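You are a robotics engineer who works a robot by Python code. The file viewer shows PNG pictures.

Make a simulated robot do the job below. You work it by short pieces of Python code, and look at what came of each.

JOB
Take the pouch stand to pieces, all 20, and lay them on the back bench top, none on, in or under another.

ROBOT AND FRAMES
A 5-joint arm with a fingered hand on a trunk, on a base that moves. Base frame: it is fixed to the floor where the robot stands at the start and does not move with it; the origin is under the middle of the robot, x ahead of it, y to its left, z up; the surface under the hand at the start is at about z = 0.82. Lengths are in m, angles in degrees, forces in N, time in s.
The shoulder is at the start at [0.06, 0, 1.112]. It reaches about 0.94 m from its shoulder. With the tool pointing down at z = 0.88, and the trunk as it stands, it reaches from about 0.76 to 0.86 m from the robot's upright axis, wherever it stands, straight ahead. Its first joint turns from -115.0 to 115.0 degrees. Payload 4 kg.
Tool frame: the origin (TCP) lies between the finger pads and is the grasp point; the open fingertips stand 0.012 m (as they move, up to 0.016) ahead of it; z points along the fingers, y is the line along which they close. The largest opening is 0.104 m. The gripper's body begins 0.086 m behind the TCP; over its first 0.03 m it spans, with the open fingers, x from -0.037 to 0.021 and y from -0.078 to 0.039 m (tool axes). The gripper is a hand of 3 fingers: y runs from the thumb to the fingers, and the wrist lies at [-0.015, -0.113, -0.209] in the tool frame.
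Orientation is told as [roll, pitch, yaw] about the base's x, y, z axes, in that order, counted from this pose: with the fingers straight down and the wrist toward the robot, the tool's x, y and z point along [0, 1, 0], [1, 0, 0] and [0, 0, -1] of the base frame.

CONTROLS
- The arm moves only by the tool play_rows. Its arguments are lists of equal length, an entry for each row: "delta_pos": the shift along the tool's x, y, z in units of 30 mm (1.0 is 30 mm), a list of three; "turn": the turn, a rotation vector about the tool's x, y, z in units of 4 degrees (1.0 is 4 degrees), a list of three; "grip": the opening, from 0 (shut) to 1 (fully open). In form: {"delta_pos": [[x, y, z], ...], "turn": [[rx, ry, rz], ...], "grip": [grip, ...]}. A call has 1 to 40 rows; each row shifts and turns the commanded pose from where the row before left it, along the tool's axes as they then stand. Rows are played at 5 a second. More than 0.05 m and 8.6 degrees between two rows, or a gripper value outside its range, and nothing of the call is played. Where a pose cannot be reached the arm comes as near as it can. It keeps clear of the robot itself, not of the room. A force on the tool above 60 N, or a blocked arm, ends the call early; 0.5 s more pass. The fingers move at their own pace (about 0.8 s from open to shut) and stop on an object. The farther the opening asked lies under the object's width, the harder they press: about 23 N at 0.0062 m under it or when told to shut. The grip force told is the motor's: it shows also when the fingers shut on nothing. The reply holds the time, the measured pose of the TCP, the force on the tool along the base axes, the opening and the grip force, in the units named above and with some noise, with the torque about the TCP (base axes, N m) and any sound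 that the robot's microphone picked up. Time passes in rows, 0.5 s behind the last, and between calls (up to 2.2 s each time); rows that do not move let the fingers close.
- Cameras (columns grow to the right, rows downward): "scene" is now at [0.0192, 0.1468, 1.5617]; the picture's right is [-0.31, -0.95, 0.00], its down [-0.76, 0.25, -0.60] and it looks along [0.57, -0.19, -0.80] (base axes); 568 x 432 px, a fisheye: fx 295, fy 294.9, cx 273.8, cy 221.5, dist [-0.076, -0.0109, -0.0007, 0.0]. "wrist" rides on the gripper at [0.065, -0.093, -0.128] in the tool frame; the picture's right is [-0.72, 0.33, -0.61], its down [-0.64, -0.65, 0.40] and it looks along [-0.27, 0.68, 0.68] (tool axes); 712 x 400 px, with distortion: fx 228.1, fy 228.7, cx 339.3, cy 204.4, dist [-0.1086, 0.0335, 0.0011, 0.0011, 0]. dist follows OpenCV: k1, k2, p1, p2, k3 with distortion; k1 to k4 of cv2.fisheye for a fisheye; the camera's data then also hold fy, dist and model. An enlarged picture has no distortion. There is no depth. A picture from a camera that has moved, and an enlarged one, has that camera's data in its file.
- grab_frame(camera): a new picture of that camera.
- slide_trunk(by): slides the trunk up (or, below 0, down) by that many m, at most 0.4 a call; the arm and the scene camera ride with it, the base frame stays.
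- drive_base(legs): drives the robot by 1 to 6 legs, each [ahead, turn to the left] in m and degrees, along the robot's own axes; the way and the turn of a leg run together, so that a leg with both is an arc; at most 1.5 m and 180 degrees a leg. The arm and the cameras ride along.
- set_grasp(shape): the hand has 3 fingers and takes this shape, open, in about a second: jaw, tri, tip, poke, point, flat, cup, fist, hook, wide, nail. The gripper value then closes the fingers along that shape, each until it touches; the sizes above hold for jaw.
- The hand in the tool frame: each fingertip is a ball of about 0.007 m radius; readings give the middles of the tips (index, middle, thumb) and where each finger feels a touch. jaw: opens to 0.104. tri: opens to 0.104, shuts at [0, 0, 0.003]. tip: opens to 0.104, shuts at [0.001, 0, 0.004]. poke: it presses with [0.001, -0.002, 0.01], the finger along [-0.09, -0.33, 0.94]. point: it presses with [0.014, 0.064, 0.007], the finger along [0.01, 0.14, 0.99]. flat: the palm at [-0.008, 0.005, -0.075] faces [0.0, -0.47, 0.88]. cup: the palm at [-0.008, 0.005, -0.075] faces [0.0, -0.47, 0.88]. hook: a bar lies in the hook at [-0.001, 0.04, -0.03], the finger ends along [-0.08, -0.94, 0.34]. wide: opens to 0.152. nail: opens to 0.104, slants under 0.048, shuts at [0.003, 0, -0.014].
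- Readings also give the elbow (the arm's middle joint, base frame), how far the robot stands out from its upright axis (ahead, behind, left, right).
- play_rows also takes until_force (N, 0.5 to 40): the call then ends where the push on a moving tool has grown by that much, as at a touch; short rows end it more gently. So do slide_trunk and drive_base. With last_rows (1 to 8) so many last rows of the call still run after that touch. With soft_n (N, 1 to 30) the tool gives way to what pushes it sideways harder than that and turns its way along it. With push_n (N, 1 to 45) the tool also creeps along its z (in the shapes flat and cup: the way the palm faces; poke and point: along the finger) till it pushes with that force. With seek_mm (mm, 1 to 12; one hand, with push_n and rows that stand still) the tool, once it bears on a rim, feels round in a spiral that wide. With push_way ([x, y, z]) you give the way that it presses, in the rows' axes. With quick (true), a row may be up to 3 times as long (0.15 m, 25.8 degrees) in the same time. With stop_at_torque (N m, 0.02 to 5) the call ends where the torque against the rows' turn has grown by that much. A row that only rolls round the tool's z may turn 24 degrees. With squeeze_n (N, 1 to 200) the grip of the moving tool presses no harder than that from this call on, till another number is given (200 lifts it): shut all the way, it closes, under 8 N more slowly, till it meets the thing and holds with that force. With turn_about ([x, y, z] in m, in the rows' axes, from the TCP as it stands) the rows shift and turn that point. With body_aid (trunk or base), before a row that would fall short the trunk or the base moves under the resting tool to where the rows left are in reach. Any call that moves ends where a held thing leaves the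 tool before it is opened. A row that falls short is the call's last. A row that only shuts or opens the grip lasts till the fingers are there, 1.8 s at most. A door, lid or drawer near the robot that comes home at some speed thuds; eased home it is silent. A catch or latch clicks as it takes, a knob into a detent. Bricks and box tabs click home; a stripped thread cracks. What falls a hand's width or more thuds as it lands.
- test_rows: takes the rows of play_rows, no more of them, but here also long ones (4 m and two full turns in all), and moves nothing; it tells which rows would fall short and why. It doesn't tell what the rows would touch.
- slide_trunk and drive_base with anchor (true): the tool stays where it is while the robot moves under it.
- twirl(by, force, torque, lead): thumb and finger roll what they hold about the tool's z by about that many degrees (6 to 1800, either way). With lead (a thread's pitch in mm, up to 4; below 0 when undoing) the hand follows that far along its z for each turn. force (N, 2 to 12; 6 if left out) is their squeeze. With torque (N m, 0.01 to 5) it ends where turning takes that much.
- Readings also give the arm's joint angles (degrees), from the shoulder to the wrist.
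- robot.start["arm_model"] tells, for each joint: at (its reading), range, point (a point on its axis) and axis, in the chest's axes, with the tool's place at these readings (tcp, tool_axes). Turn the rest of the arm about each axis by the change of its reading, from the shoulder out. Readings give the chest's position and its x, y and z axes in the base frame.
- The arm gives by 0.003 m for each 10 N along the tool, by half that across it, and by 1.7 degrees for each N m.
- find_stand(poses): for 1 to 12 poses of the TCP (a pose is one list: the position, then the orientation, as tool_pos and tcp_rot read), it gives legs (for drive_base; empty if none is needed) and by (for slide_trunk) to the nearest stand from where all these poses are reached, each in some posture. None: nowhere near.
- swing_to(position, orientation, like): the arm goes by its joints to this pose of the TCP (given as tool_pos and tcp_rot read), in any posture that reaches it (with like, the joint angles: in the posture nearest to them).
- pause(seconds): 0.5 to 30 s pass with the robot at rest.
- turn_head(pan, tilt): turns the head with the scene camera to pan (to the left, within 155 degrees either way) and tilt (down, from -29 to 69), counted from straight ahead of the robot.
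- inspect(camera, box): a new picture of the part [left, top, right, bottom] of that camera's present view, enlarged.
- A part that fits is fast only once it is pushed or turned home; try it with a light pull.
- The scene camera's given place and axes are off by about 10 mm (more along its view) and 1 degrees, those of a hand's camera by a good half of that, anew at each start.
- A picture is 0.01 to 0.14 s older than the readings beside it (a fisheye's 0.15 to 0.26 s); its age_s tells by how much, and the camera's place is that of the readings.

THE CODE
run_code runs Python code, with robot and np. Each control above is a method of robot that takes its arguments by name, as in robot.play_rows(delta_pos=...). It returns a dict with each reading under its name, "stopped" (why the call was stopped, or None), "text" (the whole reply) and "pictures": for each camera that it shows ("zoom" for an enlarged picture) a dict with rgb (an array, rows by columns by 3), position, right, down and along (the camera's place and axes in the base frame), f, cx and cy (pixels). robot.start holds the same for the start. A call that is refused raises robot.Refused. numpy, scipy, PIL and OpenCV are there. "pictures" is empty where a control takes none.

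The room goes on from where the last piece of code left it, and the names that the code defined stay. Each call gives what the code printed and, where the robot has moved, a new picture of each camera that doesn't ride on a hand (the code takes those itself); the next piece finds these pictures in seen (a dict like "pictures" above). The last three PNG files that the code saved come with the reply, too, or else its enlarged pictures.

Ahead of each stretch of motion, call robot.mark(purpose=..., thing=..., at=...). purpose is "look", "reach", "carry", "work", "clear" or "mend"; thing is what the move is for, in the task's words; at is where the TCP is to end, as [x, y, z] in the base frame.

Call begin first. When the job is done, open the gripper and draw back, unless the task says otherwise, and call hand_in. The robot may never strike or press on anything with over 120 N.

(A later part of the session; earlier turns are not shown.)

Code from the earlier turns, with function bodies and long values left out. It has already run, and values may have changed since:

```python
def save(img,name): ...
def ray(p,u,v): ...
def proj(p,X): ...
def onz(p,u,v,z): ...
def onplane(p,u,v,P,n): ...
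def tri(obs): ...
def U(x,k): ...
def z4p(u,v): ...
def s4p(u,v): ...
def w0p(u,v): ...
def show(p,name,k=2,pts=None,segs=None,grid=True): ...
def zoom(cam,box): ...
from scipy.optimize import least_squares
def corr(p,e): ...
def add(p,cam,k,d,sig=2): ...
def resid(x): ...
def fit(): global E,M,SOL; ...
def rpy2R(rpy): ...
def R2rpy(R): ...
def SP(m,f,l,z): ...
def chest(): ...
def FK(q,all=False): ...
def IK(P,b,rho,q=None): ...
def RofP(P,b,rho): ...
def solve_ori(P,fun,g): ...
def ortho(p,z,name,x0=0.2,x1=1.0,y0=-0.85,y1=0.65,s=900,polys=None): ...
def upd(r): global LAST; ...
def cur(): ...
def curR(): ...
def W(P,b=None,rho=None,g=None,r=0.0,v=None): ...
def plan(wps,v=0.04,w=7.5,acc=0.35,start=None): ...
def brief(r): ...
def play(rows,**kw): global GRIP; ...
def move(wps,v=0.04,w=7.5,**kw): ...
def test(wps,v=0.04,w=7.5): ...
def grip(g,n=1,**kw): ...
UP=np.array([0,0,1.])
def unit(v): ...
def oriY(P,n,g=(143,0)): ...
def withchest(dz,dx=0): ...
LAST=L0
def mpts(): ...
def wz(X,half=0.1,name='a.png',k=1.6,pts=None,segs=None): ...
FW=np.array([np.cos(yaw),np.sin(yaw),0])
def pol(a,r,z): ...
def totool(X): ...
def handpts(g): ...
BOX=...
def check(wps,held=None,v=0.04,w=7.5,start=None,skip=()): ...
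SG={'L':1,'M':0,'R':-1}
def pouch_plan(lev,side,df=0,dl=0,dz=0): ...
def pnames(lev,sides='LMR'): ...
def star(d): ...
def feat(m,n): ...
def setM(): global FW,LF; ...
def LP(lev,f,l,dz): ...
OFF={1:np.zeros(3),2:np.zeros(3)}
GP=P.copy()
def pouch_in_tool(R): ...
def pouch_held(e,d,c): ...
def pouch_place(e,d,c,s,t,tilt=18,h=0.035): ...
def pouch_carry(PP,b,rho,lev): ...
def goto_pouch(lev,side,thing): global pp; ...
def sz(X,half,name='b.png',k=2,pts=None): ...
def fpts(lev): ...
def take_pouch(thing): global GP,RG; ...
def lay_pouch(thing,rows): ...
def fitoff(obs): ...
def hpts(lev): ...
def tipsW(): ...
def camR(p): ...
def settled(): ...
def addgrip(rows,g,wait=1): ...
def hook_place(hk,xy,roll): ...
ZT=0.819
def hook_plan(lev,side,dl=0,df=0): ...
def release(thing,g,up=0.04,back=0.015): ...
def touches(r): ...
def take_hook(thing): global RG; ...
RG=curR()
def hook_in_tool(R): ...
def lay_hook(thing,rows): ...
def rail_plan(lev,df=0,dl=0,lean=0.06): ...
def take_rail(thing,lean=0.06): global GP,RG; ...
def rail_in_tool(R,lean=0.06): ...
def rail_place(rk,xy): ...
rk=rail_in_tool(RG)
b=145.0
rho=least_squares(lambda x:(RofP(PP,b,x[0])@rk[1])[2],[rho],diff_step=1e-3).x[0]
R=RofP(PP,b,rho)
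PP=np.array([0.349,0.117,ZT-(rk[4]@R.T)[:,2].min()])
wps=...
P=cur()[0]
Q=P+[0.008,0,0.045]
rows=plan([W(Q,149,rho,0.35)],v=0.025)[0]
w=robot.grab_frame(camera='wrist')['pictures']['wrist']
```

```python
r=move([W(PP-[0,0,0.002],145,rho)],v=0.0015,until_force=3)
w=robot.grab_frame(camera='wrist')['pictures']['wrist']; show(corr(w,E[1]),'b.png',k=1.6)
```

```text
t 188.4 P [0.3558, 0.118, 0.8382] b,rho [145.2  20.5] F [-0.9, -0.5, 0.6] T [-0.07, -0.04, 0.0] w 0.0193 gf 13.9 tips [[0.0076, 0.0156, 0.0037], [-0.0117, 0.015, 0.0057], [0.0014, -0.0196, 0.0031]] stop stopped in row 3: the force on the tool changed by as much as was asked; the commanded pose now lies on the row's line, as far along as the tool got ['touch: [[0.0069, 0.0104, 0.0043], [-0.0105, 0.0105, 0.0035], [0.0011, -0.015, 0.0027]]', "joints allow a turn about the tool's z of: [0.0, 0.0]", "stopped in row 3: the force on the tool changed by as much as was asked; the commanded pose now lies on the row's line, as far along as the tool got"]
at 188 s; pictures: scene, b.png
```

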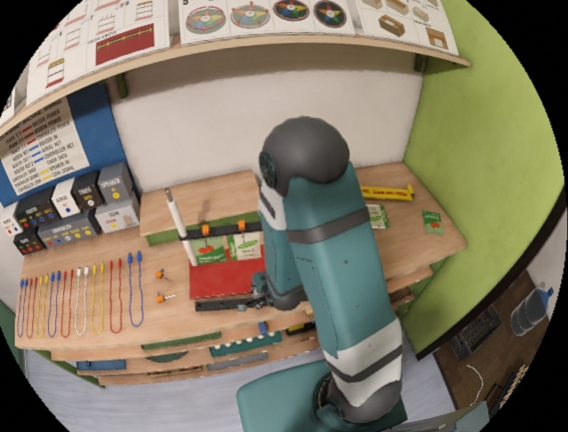

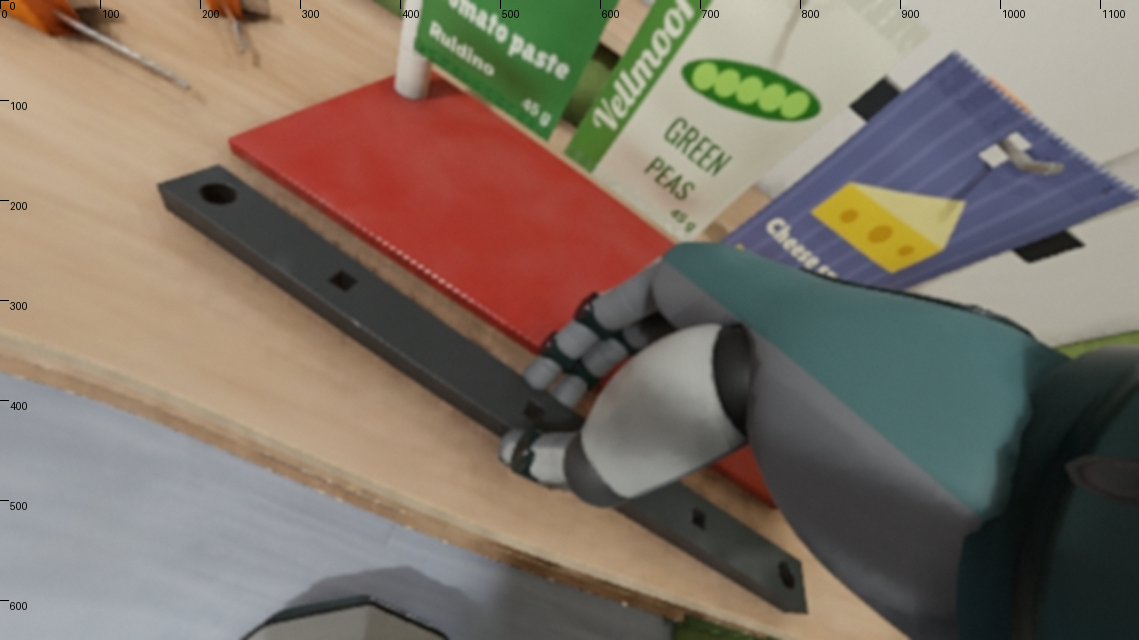

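```python
P=cur()[0]; Q=P+[0.008,0,0.045]
robot.mark(purpose='clear',thing='the upper rail',at=list(Q))
rows=plan([W(Q,149,rho,0.35)],v=0.025)[0]
for k,val in (('delta_pos',[0,0,0]),('turn',[0,0,0]),('grip',0.35)): rows[k].insert(0,val)
rows['grip']=[0.35]*len(rows['grip']); play(rows)
w=robot.grab_frame(camera='wrist')['pictures']['wrist']; show(corr(w,E[1]),'b.png',k=1.6)
z14=sz(LP(2,0,0.166,-0.06),0.12,name='a.png',k=2)
```

```text
t 190.6 P [0.3621, 0.1186, 0.8834] b,rho [149.2  20.5] F [-0.3, 0.6, 0.1] T [0.02, -0.01, -0.01] w 0.0363 gf 0.1 tips [[0.0069, 0.0253, 0.0043], [-0.0108, 0.0258, 0.0041], [-0.0008, -0.0257, 0.0032]] stop None ["joints allow a turn about the tool's z of: [0.0, 0.0]"]
at 191 s; pictures: scene, b.png, a.png
```

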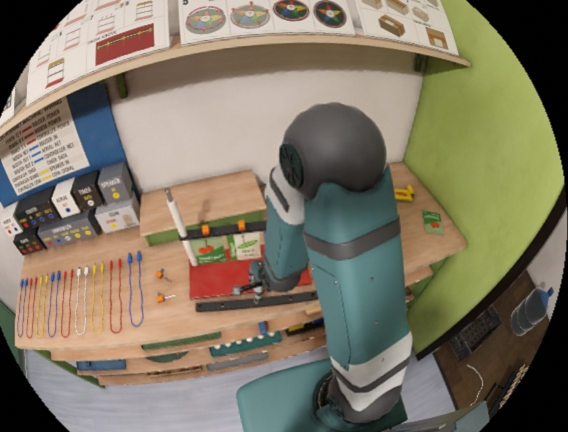

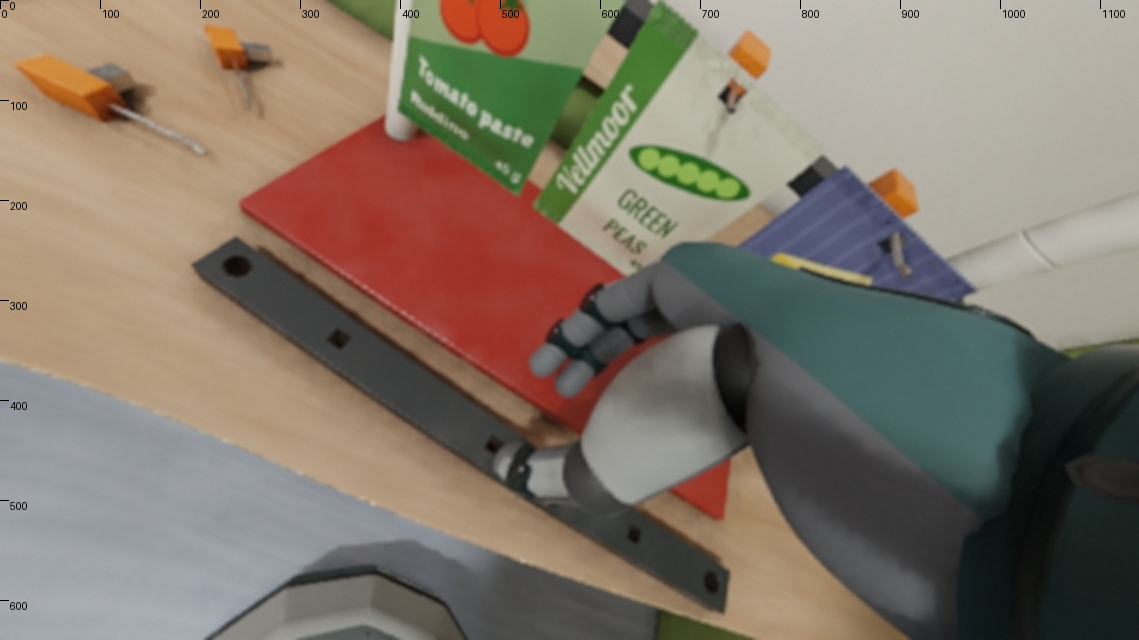

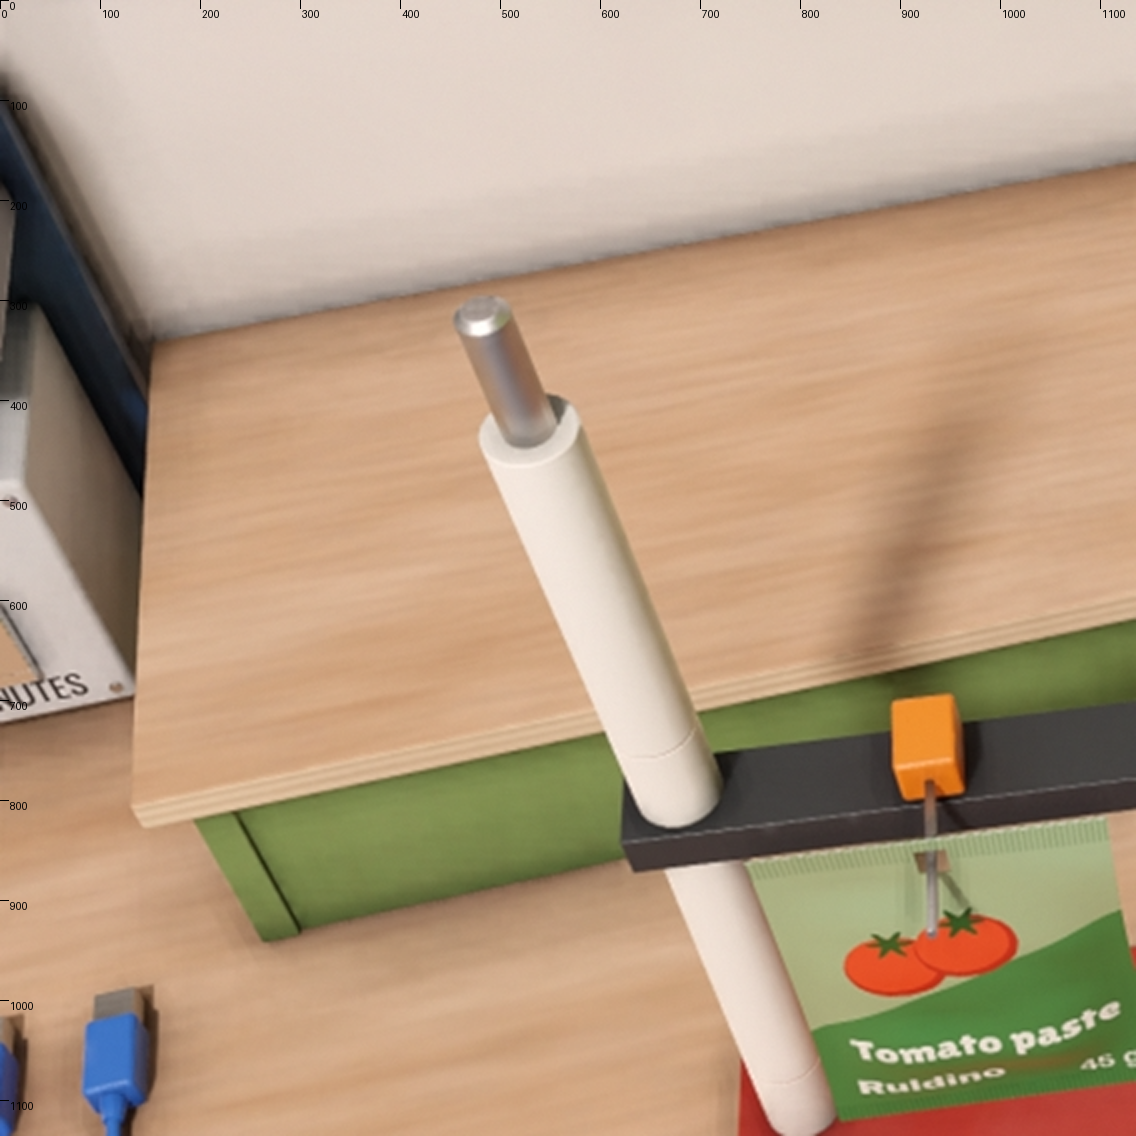

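```python
def post_axis(lev,side):
    if lev==2: a=LP(1,0.001,SG[side]*M['Lp'],0); t=LP(2,0.001,SG[side]*M['Lp'],0)
    else: a=SP(M,0.001,SG[side]*M['Lp'],M['zb']); t=LP(1,0.001,SG[side]*M['Lp'],0)
    return a,unit(t-a)
OFF[1]=np.array([0.002,0.001,0]); OFF[2]=np.array([0.002,0.001,0])
def post_ori(P,ax,phi):
    return solve_ori(P,lambda R:[R[:,1]@ax,R[:,2]@(-ax)-np.cos(np.radians(phi))],(143-abs(phi)*.55,np.sign(phi)*min(88,abs(phi)*1.25)))
def clear_at(P,b,rho,g=0.3):
    q,ok=IK(P,b,rho); R=FK(q)[1]; H=handpts(g); J=FK(q,True); out={}
    for sn,(pts,rad) in {'hand':(P+H[:,:3]@R.T,H[:,3]),'arm':(np.linspace(J[2],J[3],12),np.full(12,0.06))}.items():
        for bn,(lo,hi) in BOX.items():
            d=np.maximum(np.array(lo)-pts,pts-np.array(hi)); dd=np.where(d.max(1)>0,np.linalg.norm(np.maximum(d,0),axis=1),d.max(1))-rad
            if dd.min()<0.04 and not bn.endswith('2'): out[sn+'-'+bn]=round(float(dd.min()),3)
    return q.round(),ok,out
for side in 'RL':
    a,ax=post_axis(2,side)
    for phi in (60,70,80,-70):
        P=a+0.085*ax; b,rho=post_ori(P,ax,phi); print(side,phi,round(b),round(rho),clear_at(P,b,rho),IK(P+0.05*ax,b,rho)[0].round())
for phi in (-30,-20,-10,20):
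    for r_,az in ((0.79,-8),(0.74,-8.5)):
        P=pol(az,r_,ZT+0.014); b,rho=post_ori(P,UP,phi); print('place',phi,r_,clear_at(P,b,rho))
```

```text
R 60 109 71 (array([  9.,  16., 146., -53.,  71.]), np.True_, {}) [  9.   5. 147. -43.  71.]
R 70 101 78 (array([  9.,  23., 147., -69.,  78.]), np.False_, {}) [  9.  11. 149. -59.  78.]
R 80 93 85 (array([  9.,  31., 146., -84.,  85.]), np.True_, {}) [  9.  19. 149. -75.  85.]
R -70 101 -78 (array([  1.,  17., 147., -62., -78.]), np.True_, {}) [  1.   6. 147. -52. -78.]
L 60 109 69 (array([-26.,  24., 129., -44.,  69.]), np.True_, {}) [-26.  16. 129. -36.  69.]
L 70 102 75 (array([-26.,  29., 131., -58.,  75.]), np.True_, {}) [-26.  20. 132. -50.  75.]
L 80 94 82 (array([-26.,  35., 130., -71.,  82.]), np.True_, {'hand-rods': 0.038}) [-26.  26. 132. -64.  82.]
L -70 102 -80 (array([-33.,  25., 130., -53., -80.]), np.True_, {}) [-33.  17. 130. -45. -80.]
place -30 0.79 (array([  7.,  76.,  51.,   7., -44.]), np.True_, {'hand-table': 0.001, 'hand-riser': 0.032, 'arm-postR1': 0.006, 'arm-rail1': 0.01})
place -30 0.74 (array([  7.,  67.,  71.,  -4., -44.]), np.True_, {'hand-table': 0.001, 'hand-postR1': 0.006, 'hand-rail1': -0.001, 'arm-rods': 0.029, 'arm-postR1': -0.009, 'arm-rail1': -0.01})
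place -20 0.79 (array([  8.,  79.,  43.,  17., -31.]), np.True_, {'hand-table': 0.001, 'hand-riser': 0.032, 'arm-postR1': 0.018, 'arm-rail1': 0.021})
place -20 0.74 (array([  8.,  68.,  65.,   5., -31.]), np.True_, {'hand-table': 0.001, 'hand-riser': 0.035, 'hand-postR1': 0.027, 'hand-rail1': 0.021, 'arm-postR1': 0.01, 'arm-rail1': 0.011})
place -10 0.79 (array([  8.,  82.,  35.,  25., -16.]), np.True_, {'hand-table': 0.002, 'hand-riser': 0.039, 'arm-postR1': 0.021, 'arm-rail1': 0.026})
place -10 0.74 (array([  9.,  69.,  61.,  11., -16.]), np.True_, {'hand-table': 0.002, 'hand-riser': 0.038, 'hand-rail1': 0.036, 'arm-postR1': 0.021, 'arm-rail1': 0.023})
place 20 0.79 (array([10., 77., 48., 13., 31.]), np.True_, {'hand-table': -0.001, 'arm-postR1': 0.019, 'arm-rail1': 0.021})
place 20 0.74 (array([11., 67., 69.,  3., 31.]), np.True_, {'hand-table': -0.001, 'hand-postR1': 0.025, 'hand-rail1': 0.019, 'arm-postR1': 0.012, 'arm-rail1': 0.01})
at 191 s; pictures: none, as the robot has not moved
```

```python
def place_ori(P,phi,psi):
    u=np.array([-np.sin(np.radians(phi)),0,np.cos(np.radians(phi))])
    return solve_ori(P,lambda R:[(R@u)[2],R[2,1]+np.sin(np.radians(psi))],(150,(phi-90)*1.4))
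L0=LAST
for dz in (0,0.04,0.07):
    LAST=L0; LAST=withchest(dz); print('dz',dz)
    a,ax=post_axis(2,'R')
    for phi in (70,78):
        P=a+0.065*ax; b,rho=post_ori(P,ax,phi); print(' R',phi,clear_at(P,b,rho),IK(P+0.04*ax,b,rho)[0].round())
        for r_,az in ((0.775,-10.5),(0.73,-10.5)):
            P=pol(az,r_,ZT+0.016); b,rho=place_ori(P,phi,10); R=RofP(P,b,rho); u=R@[-np.sin(np.radians(phi)),0,np.cos(np.radians(phi))]
            print('   place',r_,clear_at(P,b,rho),(P+0.065*u)[:2],(P-0.113*u)[:2])
LAST=L0
```

```text
dz 0
 R 70 (array([  9.,  28., 146., -72.,  78.]), np.True_, {'hand-postR1': 0.023, 'hand-rail1': 0.031}) [  9.  18. 148. -65.  78.]
   place 0.775 (array([ 10.,  82.,  33.,  33., -39.]), np.True_, {'hand-table': -0.001, 'arm-postR1': 0.032, 'arm-rail1': 0.037}) [ 0.7851 -0.202 ] [ 0.7219 -0.0356]
   place 0.73 (array([ 10.,  69.,  58.,  20., -39.]), np.True_, {'hand-table': -0.001, 'hand-postR1': 0.039, 'hand-rail1': 0.031, 'arm-postR1': 0.035, 'arm-rail1': 0.037}) [ 0.7409 -0.1938] [ 0.6775 -0.0274]
 R 78 (array([  9.,  34., 145., -84.,  83.]), np.True_, {'hand-postR1': 0.023, 'hand-rail1': 0.031}) [  9.  25. 148. -77.  83.]
   place 0.775 (array([ 10.,  92.,  11.,  47., -25.]), np.False_, {'hand-table': -0.0, 'arm-postR1': 0.018, 'arm-rail1': 0.024}) [ 0.7728 -0.2053] [ 0.7433 -0.0298]
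   place 0.73 (array([ 10.,  72.,  52.,  27., -25.]), np.True_, {'hand-table': -0.0}) [ 0.7285 -0.1971] [ 0.6991 -0.0216]
dz 0.04
 R 70 (array([  9.,  37., 144., -79.,  78.]), np.True_, {'hand-postR1': 0.023, 'hand-rail1': 0.031}) [  9.  27. 147. -73.  78.]
   place 0.775 (array([ 10.,  90.,  24.,  34., -39.]), np.True_, {'hand-table': -0.001, 'arm-postR1': 0.03, 'arm-rail1': 0.035}) [ 0.7851 -0.202 ] [ 0.7219 -0.0356]
   place 0.73 (array([ 10.,  75.,  55.,  18., -39.]), np.True_, {'hand-table': -0.001, 'hand-postR1': 0.039, 'hand-rail1': 0.031, 'arm-postR1': 0.037, 'arm-rail1': 0.039}) [ 0.7409 -0.1938] [ 0.6775 -0.0274]
 R 78 (array([  9.,  43., 142., -90.,  83.]), np.True_, {'hand-postR1': 0.023, 'hand-rail1': 0.031}) [  9.  34. 146. -85.  83.]
   place 0.775 (array([ 10.,  91.,  19.,  40., -25.]), np.False_, {'hand-table': -0.0, 'arm-postR1': 0.035, 'arm-rail1': 0.04}) [ 0.7728 -0.2053] [ 0.7433 -0.0298]
   place 0.73 (array([ 10.,  77.,  49.,  25., -25.]), np.True_, {'hand-table': -0.0}) [ 0.7285 -0.1971] [ 0.6991 -0.0216]
dz 0.07
 R 70 (array([  9.,  43., 142., -84.,  78.]), np.True_, {'hand-postR1': 0.023, 'hand-rail1': 0.031}) [  9.  34. 145. -78.  78.]
   place 0.775 (array([ 10.,  94.,  21.,  33., -39.]), np.False_, {'hand-table': -0.001, 'arm-postR1': 0.032, 'arm-rail1': 0.037}) [ 0.7851 -0.202 ] [ 0.7219 -0.0356]
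   place 0.73 (array([ 10.,  79.,  51.,  17., -39.]), np.True_, {'hand-table': -0.001, 'hand-postR1': 0.039, 'hand-rail1': 0.031, 'arm-postR1': 0.038}) [ 0.7409 -0.1938] [ 0.6775 -0.0274]
 R 78 (array([  9.,  49., 140., -94.,  83.]), np.True_, {'hand-postR1': 0.023, 'hand-rail1': 0.031}) [  9.  41. 144. -89.  83.]
   place 0.775 (array([ 10., 102.,   2.,  46., -25.]), np.False_, {'hand-table': -0.0, 'arm-postR1': 0.023, 'arm-rail1': 0.028}) [ 0.7728 -0.2053] [ 0.7433 -0.0298]
   place 0.73 (array([ 10.,  82.,  45.,  24., -25.]), np.True_, {'hand-table': -0.0}) [ 0.7285 -0.1971] [ 0.6991 -0.0216]
at 191 s; pictures: none, as the robot has not moved
```

```python
zs2=M['zr2']-M['tr']
a,ax=post_axis(2,'L'); print('L model',a+ax*(zs2-a[2])/ax[2],'seen',onz(z14,U(530,2),U(430,2),zs2),'foot',a,onz(z14,U(678,2),U(793,2),M['zr1']),'top',onplane(z14,U(482,2),U(311,2),a+ax*0.17,FW))
a,ax=post_axis(2,'R'); print('R model',a+ax*(zs2-a[2])/ax[2])
def post_clear(wps,a,ax,L=0.178,v=0.04):
    rows,X,Q,Rs=plan(wps,v); m=[]
    for x,R in zip(X,Rs):
        H=handpts(x[5]); p=x[:3]+H[:,:3]@R.T-a; t=np.clip(p@ax,0,L); m.append((np.linalg.norm(p-t[:,None]*ax,axis=1)-H[:,3]-0.011).min())
    print('post clearance',np.round(m,3))
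def post_plan(lev,side,phi,h,d=np.zeros(3)):
    a,ax=post_axis(lev,side); a=a+d; T=a+h*ax; P=T.copy()
    for i in range(2):
        b,rho=post_ori(P,ax,phi); R=RofP(P,b,rho); P=T-R@[-0.001,-0.001,0.002]
    return dict(a=a,ax=ax,G=(P,b,rho),R=R,phi=phi,h=h)
sp=post_plan(2,'R',66,0.068); G=sp['G']; print(G,IK(*G))
A=G[0]+[-0.012,-0.045,0.03]; bA,rA=post_ori(A,sp['ax'],54); print(IK(A,bA,rA))
wps=[W([0.39,0.07,1.0],150,22,0.4,r=0.05),W([0.44,-0.09,1.085],132,45,0.6,r=0.05),W(A,bA,rA,0.62)]
rows=check(wps); post_clear(wps,sp['a'],sp['ax'])
```

```text
L model [0.5086 0.2904 1.1283] seen [0.5107 0.2892 1.1283] foot [0.5199 0.2901 0.9885] [0.5206 0.2896 0.9885] top [0.5061 0.2885 1.1675]
R model [ 0.4923 -0.0406  1.1283]
(array([ 0.4973, -0.0424,  1.0579]), np.float64(104.399906815841), np.float64(75.63815165772256)) (array([  9.2722,  23.3624, 146.544 , -65.5065,  75.6382]), np.True_)
(array([ 14.7189,   8.968 , 145.7155, -41.1608,  67.5531]), np.True_)
15 rows [-14.  -2. 142. -41.  20.] [ 15.  27. 146.   2.  68.] {'hand-table': (0.048, 0), 'hand-rods': (0.007, 5), 'hand-base': (0.037, 0), 'hand-postR2': (0.0, 15), 'hand-postR1': (0.043, 7), 'hand-rail1': (0.046, 7)}
post clearance [0.141 0.135 0.123 0.104 0.083 0.061 0.047 0.032 0.027 0.033 0.047 0.05
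 0.036 0.023 0.015 0.011]
at 191 s; pictures: none, as the robot has not moved
```

```python
wps=[W([0.385,0.105,1.04],151,22,0.4,r=0.05),W([0.425,0.0,1.10],142,35,0.5,r=0.04),W([0.455,-0.085,1.10],128,52,0.62,r=0.025),W(A,bA,rA,0.62)]
rows=check(wps); post_clear(wps,sp['a'],sp['ax'])
```

```text
17 rows [-14.  -6. 137. -41.  20.] [ 15.  27. 146.  13.  68.] {'hand-table': (0.048, 0), 'hand-rods': (0.019, 3), 'hand-base': (0.037, 0), 'hand-postR2': (0.0, 17)}
post clearance [0.141 0.139 0.133 0.125 0.116 0.101 0.076 0.053 0.036 0.019 0.011 0.015
 0.033 0.042 0.031 0.021 0.014 0.011]
at 191 s; pictures: none, as the robot has not moved
```

```python
wps=[W([0.385,0.105,1.04],151,22,0.35,r=0.05),W([0.412,-0.02,1.11],144,30,0.4,r=0.04),W([0.45,-0.102,1.10],129,52,0.62,r=0.025),W(A,bA,rA,0.62)]
rows=check(wps); post_clear(wps,sp['a'],sp['ax'])
robot.mark(purpose='reach',thing='the upper right post',at=list(G[0]))
play(rows)
def post_segs(a,ax,cam,L=0.14):
    v=unit(np.cross(ax,a+ax*.07-cam)); return [(a+s*0.011*v,a+s*0.011*v+L*ax) for s in(-1,1)]+[(a+L*ax,a+0.178*ax)]
w=robot.grab_frame(camera='wrist')['pictures']['wrist']
w4=wz(G[0],0.1,k=1.5,segs=post_segs(sp['a'],sp['ax'],w['position']),pts=tipsW())
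z11=sz(G[0],0.11,k=1.5); show(z11,'b.png',k=1.5,segs=post_segs(sp['a'],sp['ax'],z11['position']),pts=tipsW())
```

```text
17 rows [-14.  -8. 137. -41.  20.] [ 16.  27. 146.  16.  68.] {'hand-table': (0.048, 0), 'hand-rods': (0.019, 3), 'hand-base': (0.037, 0), 'hand-postR2': (0.0, 17)}
post clearance [0.141 0.139 0.133 0.124 0.115 0.098 0.072 0.05  0.036 0.027 0.028 0.035
 0.051 0.05  0.038 0.024 0.015 0.011]
t 194.4 P [0.4847, -0.0889, 1.0877] b,rho [113.5  67.4] F [0.2, 0.2, -0.7] T [0.0, 0.0, -0.01] w 0.0642 gf 0.2 tips [[0.0062, 0.0393, 0.0046], [-0.0107, 0.039, 0.0041], [0.0006, -0.0398, 0.003]] stop None ["joints allow a turn about the tool's z of: [0.0, 0.0]"]
at 194 s; pictures: scene, a.png, b.png
```

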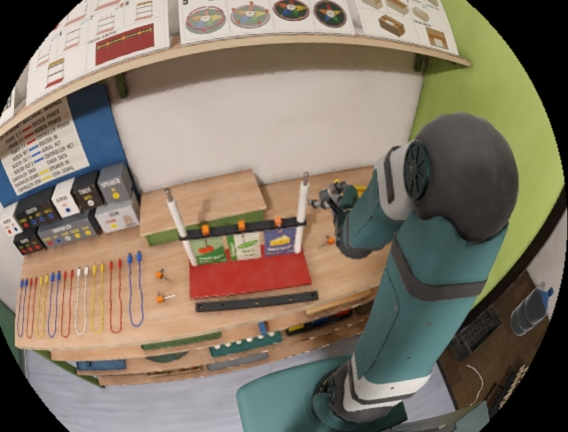

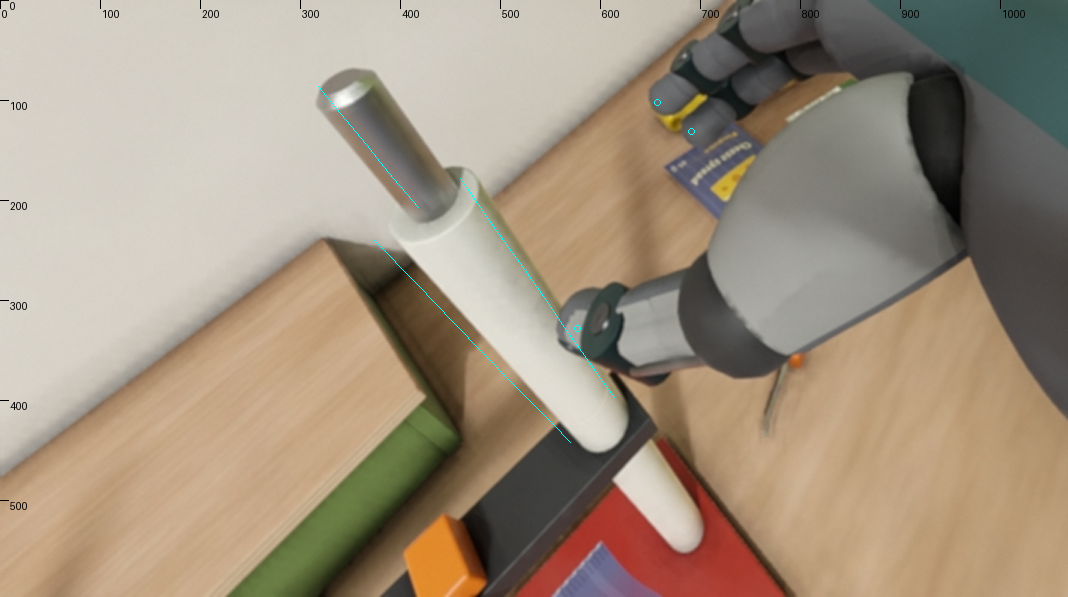

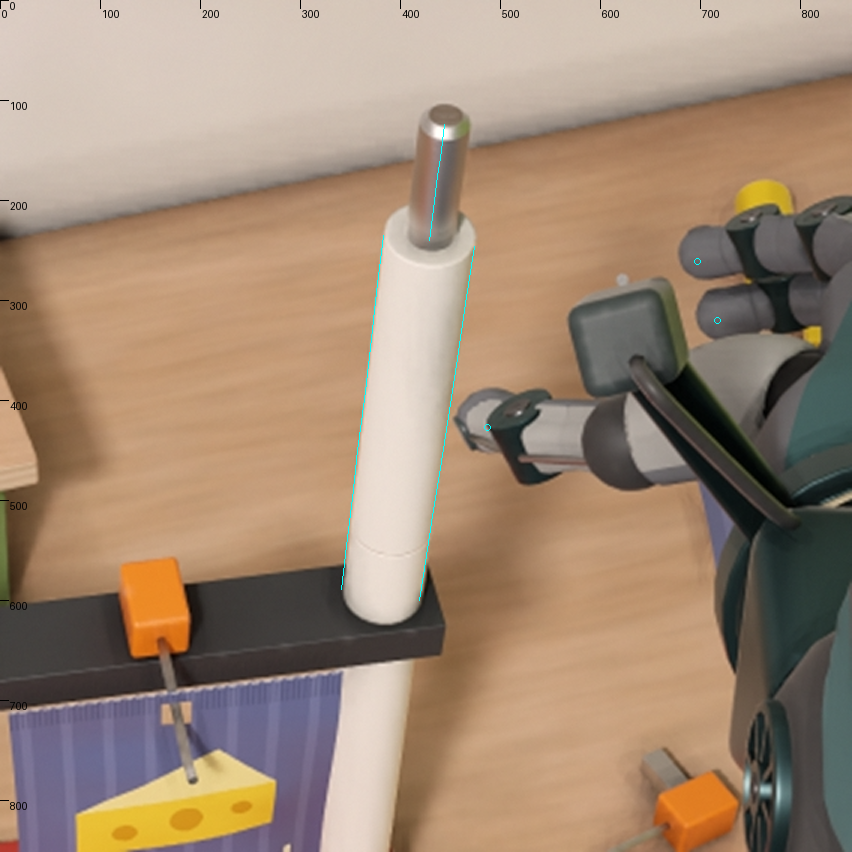

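```python
def take_post(thing,lift,g=0.45):
    global RG,GP
    G=sp['G']; wps=[W(*G,g=g)]; post_clear(wps,sp['a'],sp['ax'],v=0.016)
    r=play(addgrip(plan(wps,v=0.016,w=4)[0],0.0,1),squeeze_n=10); t=touches(r)
    if r['stopped'] or any(x is None for x in t): print('CHECK'); return False
    P=cur()[0]; RG=curR(); GP=P.copy(); Q=P+lift
    robot.mark(purpose='work',thing=thing+': pull it off its pin',at=list(Q))
    r=move([W(Q)],v=0.006,until_force=6); return not r['stopped']
print(IK(G[0]+[0.003,0,0.04],G[1]+1,G[2]))
take_post('the upper right post',np.array([0.004,0,0.04]))
z11=sz(G[0],0.12,k=1.5)
w4=wz(cur()[0],0.1,k=1.5)
```

```text
(array([  9.2196,  14.0752, 146.4981, -55.1734,  75.6382]), np.True_)
post clearance [0.012 0.009 0.006 0.004 0.007 0.01  0.012]
t 198.1 P [0.4969, -0.0428, 1.0575] b,rho [104.2  75.7] F [0.0, 0.5, 0.7] T [0.02, -0.02, 0.0] w 0.0164 gf 10.3 tips [[0.0066, 0.0163, 0.0046], [-0.0113, 0.0157, 0.0038], [-0.0005, -0.0156, 0.0026]] stop None ['mean force: [0.01, -0.11, 0.07]', 'touch: [[0.0049, 0.0112, 0.0025], [-0.0107, 0.0114, 0.0048], [0.0, -0.0097, 0.0032]]', "joints allow a turn about the tool's z of: [0.0, 0.0]"]
t 200.5 P [0.501, -0.0429, 1.0973] b,rho [104.3  75.8] F [-0.7, -0.4, -0.6] T [-0.01, -0.03, -0.02] w 0.0159 gf 10.5 tips [[0.0062, 0.0153, 0.0036], [-0.0113, 0.0157, 0.0038], [-0.0005, -0.0156, 0.0026]] stop None ['touch: [[0.0052, 0.0109, 0.0029], [-0.0109, 0.0111, 0.0039], [0.0, -0.0113, 0.0031]]', "joints allow a turn about the tool's z of: [0.0, 0.0]"]
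at 201 s; pictures: scene, b.png, a.png
```

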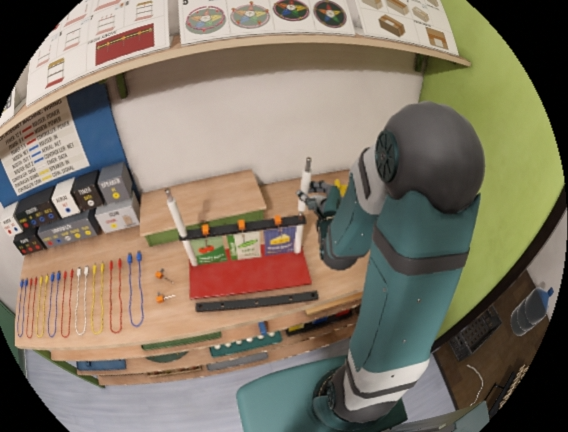

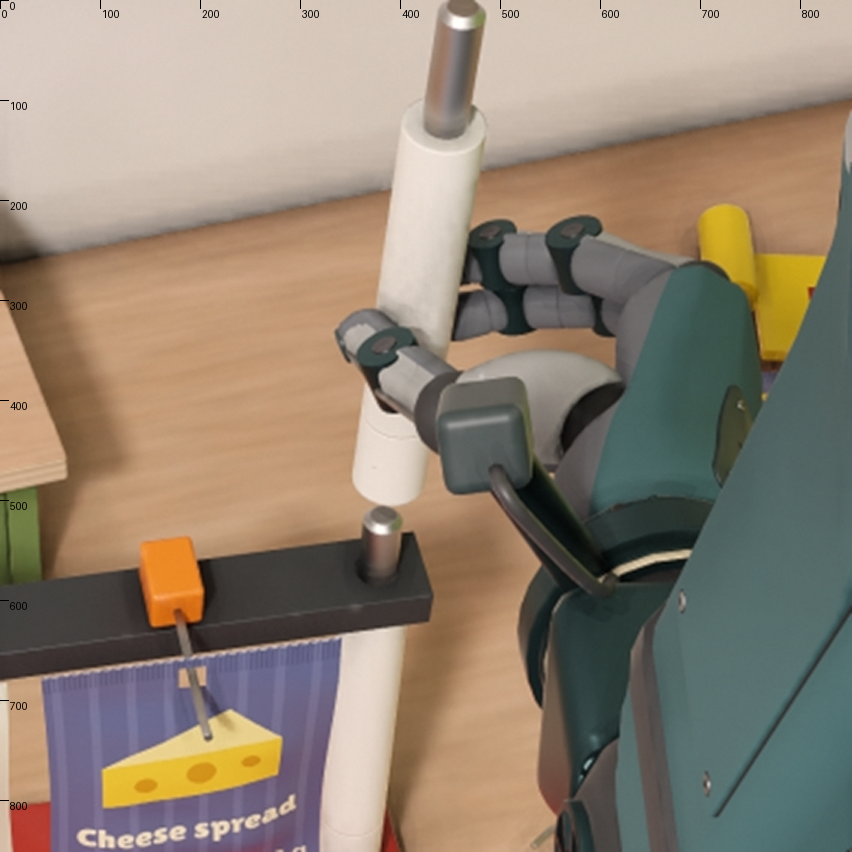

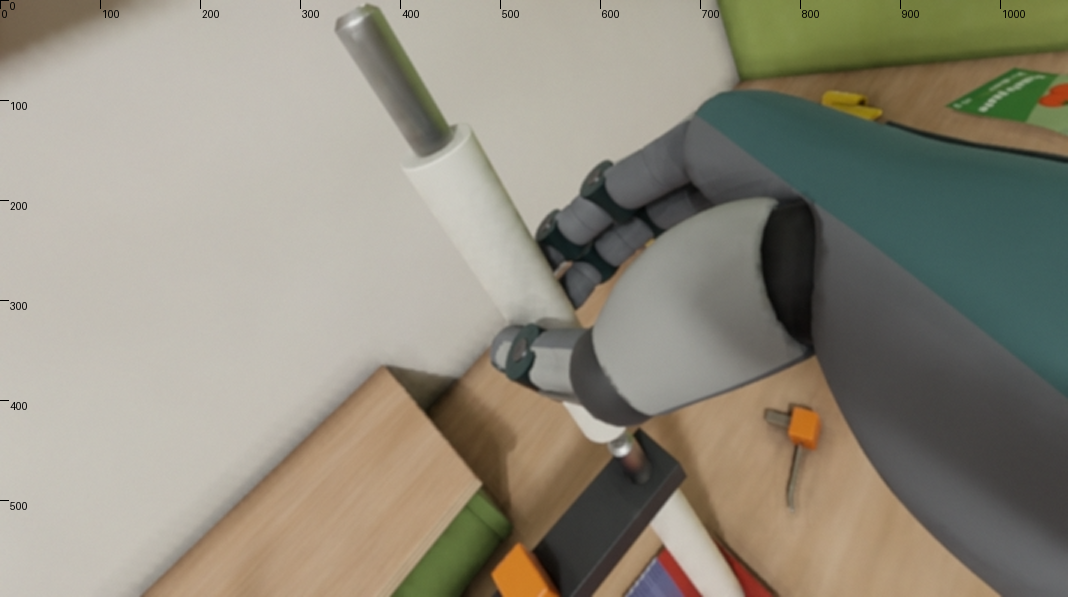

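```python
del BOX['postR2']
def post_in_tool():
    u=RG.T@(-sp['ax']); u[1]=0; u=unit(u); c=np.array([-0.001,0,0.0025]); return u,c,c+sp['h']*u,c-(0.178-sp['h'])*u
def post_held(pk):
    u,c,e0,e1=pk; n=np.cross(u,[0,1,0]); return np.array([c+t*u+o for t in np.linspace(sp['h'],sp['h']-0.178,8) for o in(0.011*n,-0.011*n,[0,.011,0],[0,-.011,0])])
def post_place(pk,xy,psi):
    u,c,e0,e1=pk; P=np.array([xy[0],xy[1],ZT+0.014])
    b,rho=solve_ori(P,lambda R:[(R@u)[2],R[2,1]+np.sin(np.radians(psi))],(150,(sp['phi']-90)*1.4 if sp['phi']>0 else (sp['phi']+90)*1.4)); R=RofP(P,b,rho)
    P[2]=ZT+0.011-(R@c)[2]; print('place',clear_at(P,b,rho,0.22),b,rho,P,'ends',P+R@e0,P+R@e1); return P,b,rho
pk=post_in_tool()
show(corr(w4,E[1]),'a.png',k=1.5,segs=post_segs(cur()[0]+curR()@pk[2],-curR()@pk[0],w4['position']))
PP,b,rho=post_place(pk,pol(-10.3,0.77,0),8)
P=cur()[0]
wps=[W(P+[0.04,-0.04,0.02],108,70,r=0.03),W([0.70,-0.145,1.03],138,-10,r=0.08),W(PP+[0,0,0.07],b,rho,r=0.03),W(PP+[0,0,0.012],b,rho,v=0.025)]
rows=check(wps,post_held(pk))
```

```text
place (array([  9.,  77.,  45.,  22., -43.]), np.True_, {'hand-table': -0.003, 'arm-postR1': 0.029, 'arm-rail1': 0.032}) 143.83595197116605 -42.640989075034994 [ 0.7576 -0.1377  0.8319] ends [ 0.7855 -0.2018  0.83  ] [ 0.7138 -0.0389  0.83  ]
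22 rows [  9.  14.  46. -57. -43.] [ 13.  75. 147.  24.  76.] {'hand-table': (0.011, 22), 'arm-postR1': (0.037, 22), 'arm-rail1': (0.038, 22), 'held-table': (0.012, 22), 'held-riser': (0.049, 19), 'held-rods': (0.028, 0), 'held-postR1': (0.014, 0), 'held-rail1': (0.022, 0)}
at 201 s; pictures: a.png
```

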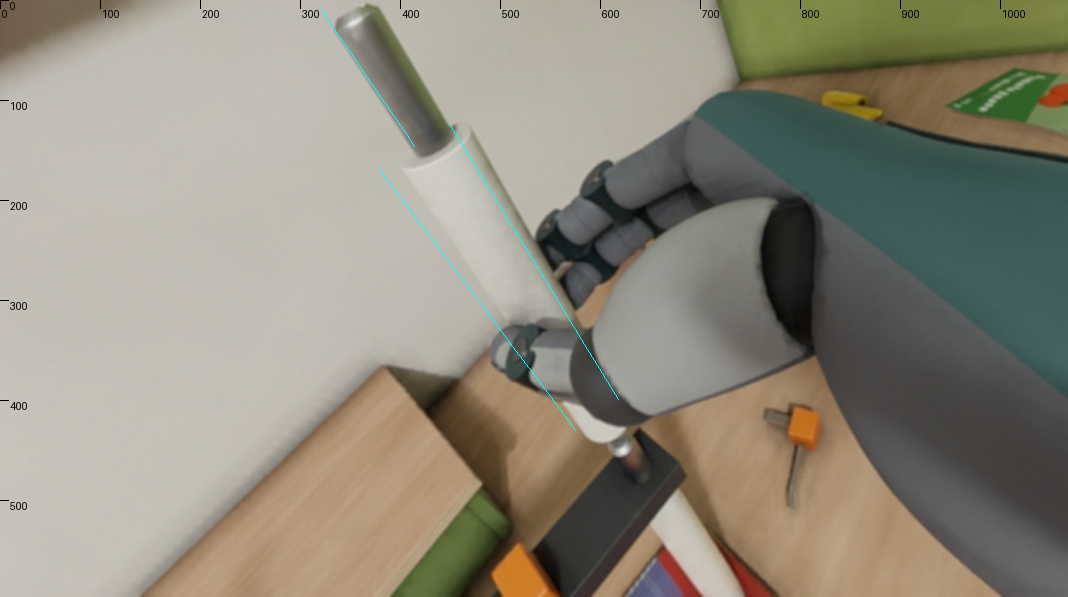

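```python
PP,b,rho=post_place(pk,pol(-10.3,0.78,0),5)
wps=[W(P+[0.04,-0.04,0.02],108,70,r=0.03),W([0.70,-0.148,1.03],138,-10,r=0.08),W(PP+[0,0,0.07],b,rho,r=0.03),W(PP+[0,0,0.012],b,rho,v=0.025)]
rows=check(wps,post_held(pk))
robot.mark(purpose='carry',thing='the upper right post',at=list(PP))
r=play(rows)
if not r['stopped']: move([W(PP-[0,0,0.003],b,rho)],v=0.003,until_force=2)
w4=wz(cur()[0],0.13,k=2)
```

```text
place (array([ 10.,  78.,  44.,  20., -40.]), np.True_, {'hand-table': -0.002, 'arm-postR1': 0.026, 'arm-rail1': 0.028}) 141.29340704538166 -40.020291175177086 [ 0.7674 -0.1395  0.8319] ends [ 0.7929 -0.2046  0.83  ] [ 0.7276 -0.039   0.83  ]
21 rows [  9.  14.  45. -57. -40.] [ 13.  76. 147.  22.  76.] {'hand-table': (0.011, 21), 'arm-postR1': (0.035, 21), 'arm-rail1': (0.035, 21), 'held-table': (0.012, 21), 'held-rods': (0.028, 0), 'held-postR1': (0.014, 0), 'held-rail1': (0.022, 0)}
t 205.1 P [0.7671, -0.1406, 0.8422] b,rho [141.5 -39.7] F [-0.1, 0.4, -0.8] T [-0.03, 0.0, 0.0] w 0.0159 gf 10.2 tips [[0.0062, 0.0153, 0.0036], [-0.0113, 0.0157, 0.0038], [-0.0005, -0.0156, 0.0026]] stop None ['touch: [[0.006, 0.0111, 0.0036], [-0.0109, 0.0113, 0.0036], [0.0004, -0.0114, 0.0033]]', "joints allow a turn about the tool's z of: [0.0, 0.0]"]
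t 206.8 P [0.7695, -0.1379, 0.8363] b,rho [141.3 -40.1] F [-0.3, -0.2, 0.8] T [0.04, -0.02, 0.01] w 0.016 gf 9.7 tips [[0.0053, 0.0143, 0.0046], [-0.0112, 0.0162, 0.0023], [-0.0005, -0.0156, 0.0026]] stop stopped in row 6: the force on the tool changed by as much as was asked; the commanded pose now lies on the row's line, as far along as the tool got ['touch: [[0.0067, 0.0113, 0.0048], [-0.0104, 0.0102, 0.0044], [-0.0003, -0.0111, 0.0036]]', "joints allow a turn about the tool's z of: [0.0, 0.0]", "stopped in row 6: the force on the tool changed by as much as was asked; the commanded pose now lies on the row's line, as far along as the tool got"]
at 207 s; pictures: scene, a.png
```

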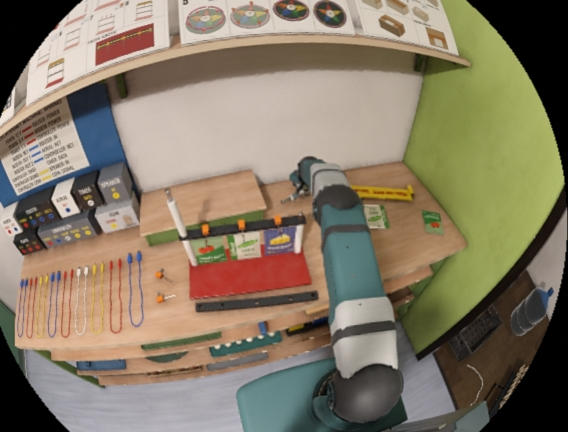

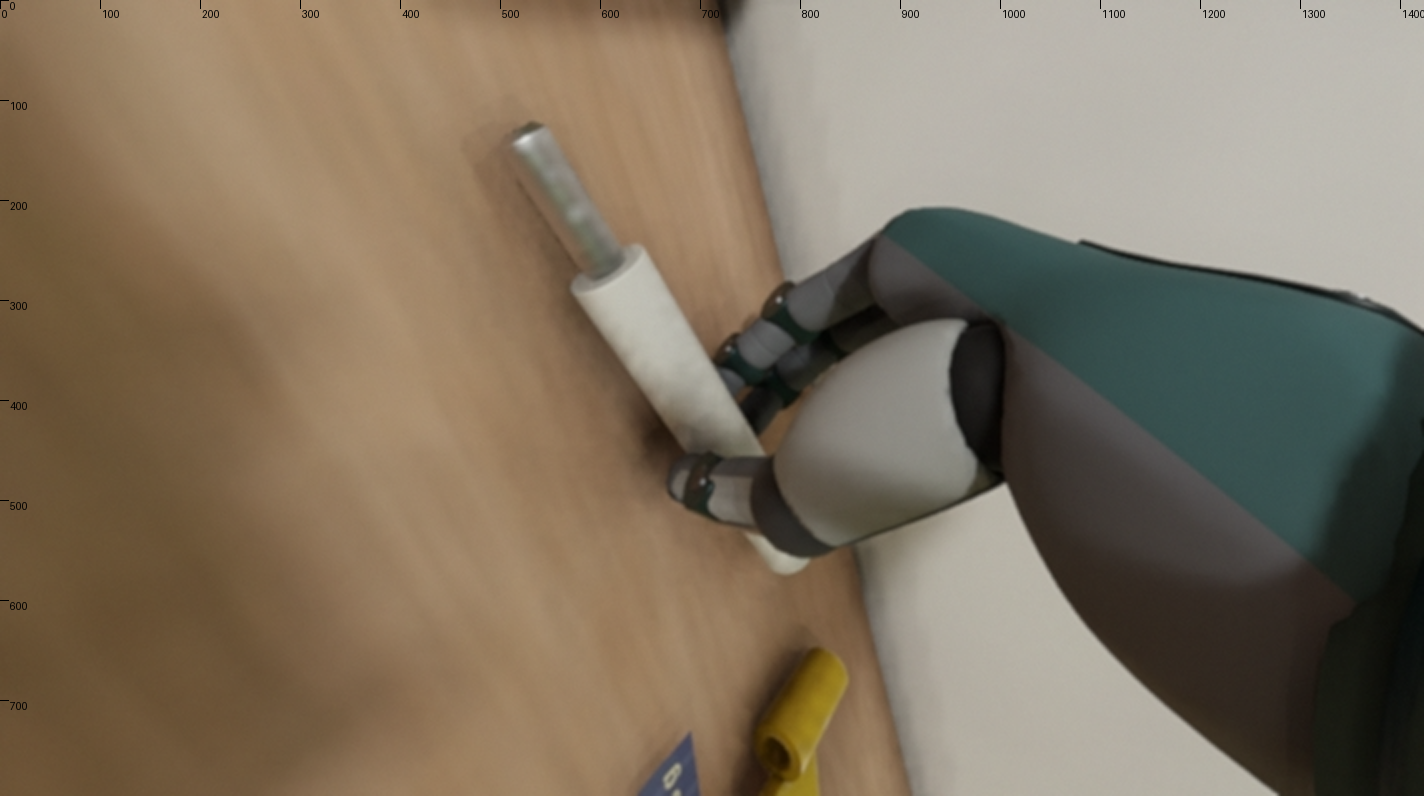

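```python
def release_post(thing):
    P=cur()[0]; zt=curR()[:,2]; Q=P+0.04*UP-0.012*zt
    robot.mark(purpose='clear',thing=thing,at=list(Q))
    rows=plan([W(P+0.012*UP-0.003*zt,v=0.008),W(Q)],v=0.025)[0]; rows['grip']=[0.28]*len(rows['grip'])
    for i in range(2):
        for k,val in (('delta_pos',[0,0,0]),('turn',[0,0,0]),('grip',0.28)): rows[k].insert(0,val)
    return play(rows)
release_post('the upper right post')
w4=wz(PP,0.15,k=2,pts=[PP+RofP(PP,b,rho)@x for x in pk[1:]])
```

```text
t 209.5 P [0.7661, -0.1332, 0.8867] b,rho [141.3 -40.2] F [-0.2, -0.3, 0.9] T [-0.01, 0.01, -0.01] w 0.0287 gf 0.2 tips [[0.0056, 0.0225, 0.0044], [-0.0104, 0.0205, 0.0036], [-0.0004, -0.0226, 0.0033]] stop None ["joints allow a turn about the tool's z of: [0.0, 0.0]"]
at 209 s; pictures: scene, a.png
```

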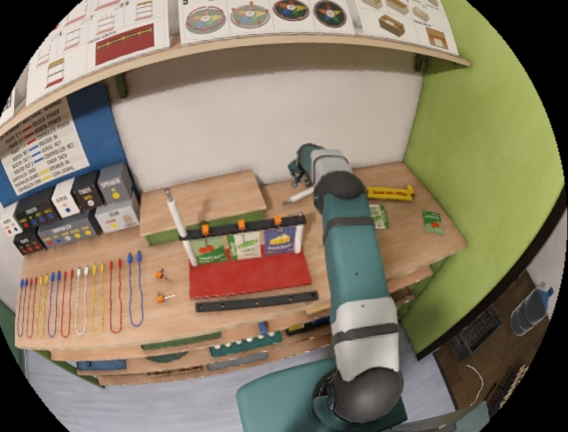

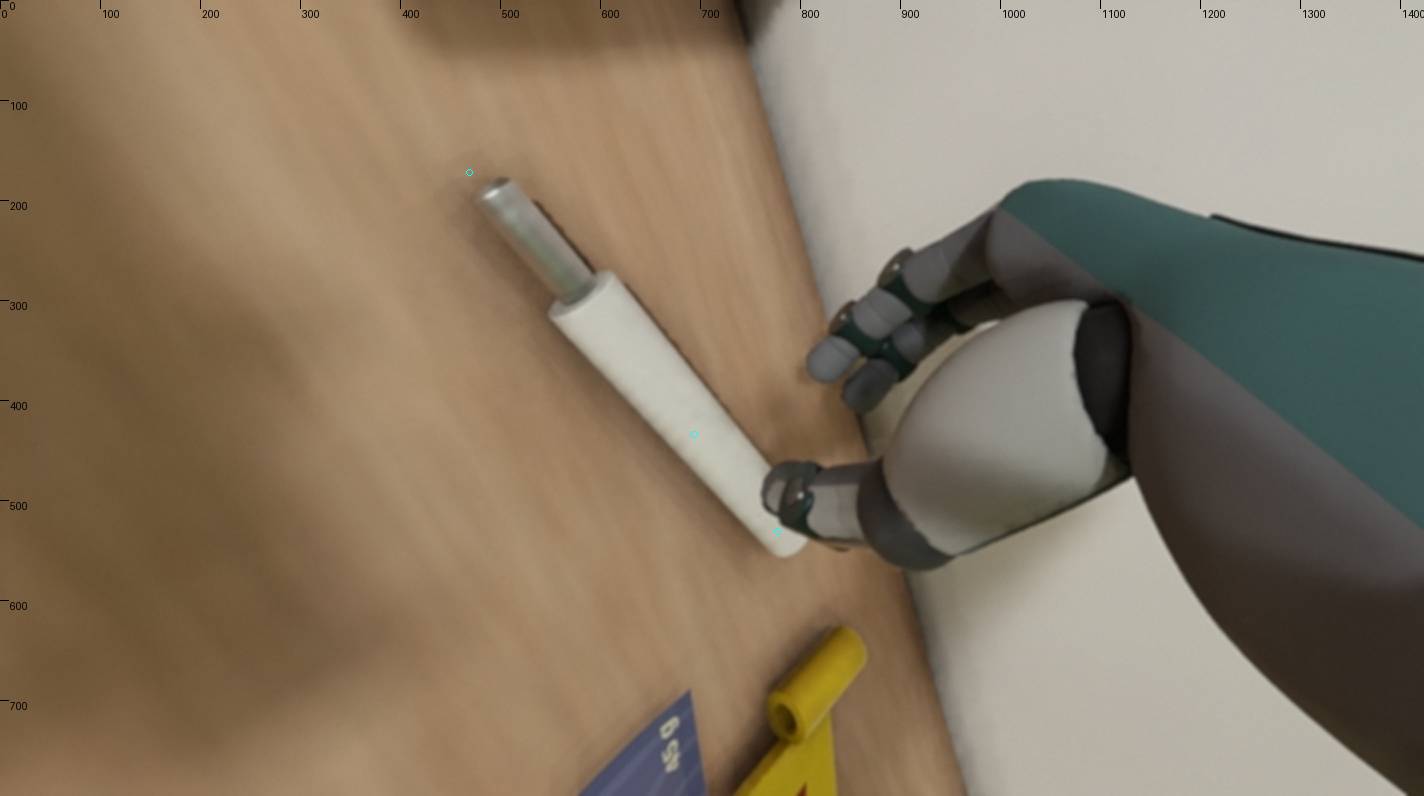

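```python
w5=wz(PP,0.15,k=2,pts=[PP+RofP(PP,b,rho)@x for x in pk[1:]])
```

```text
at 209 s; pictures: a.png
```

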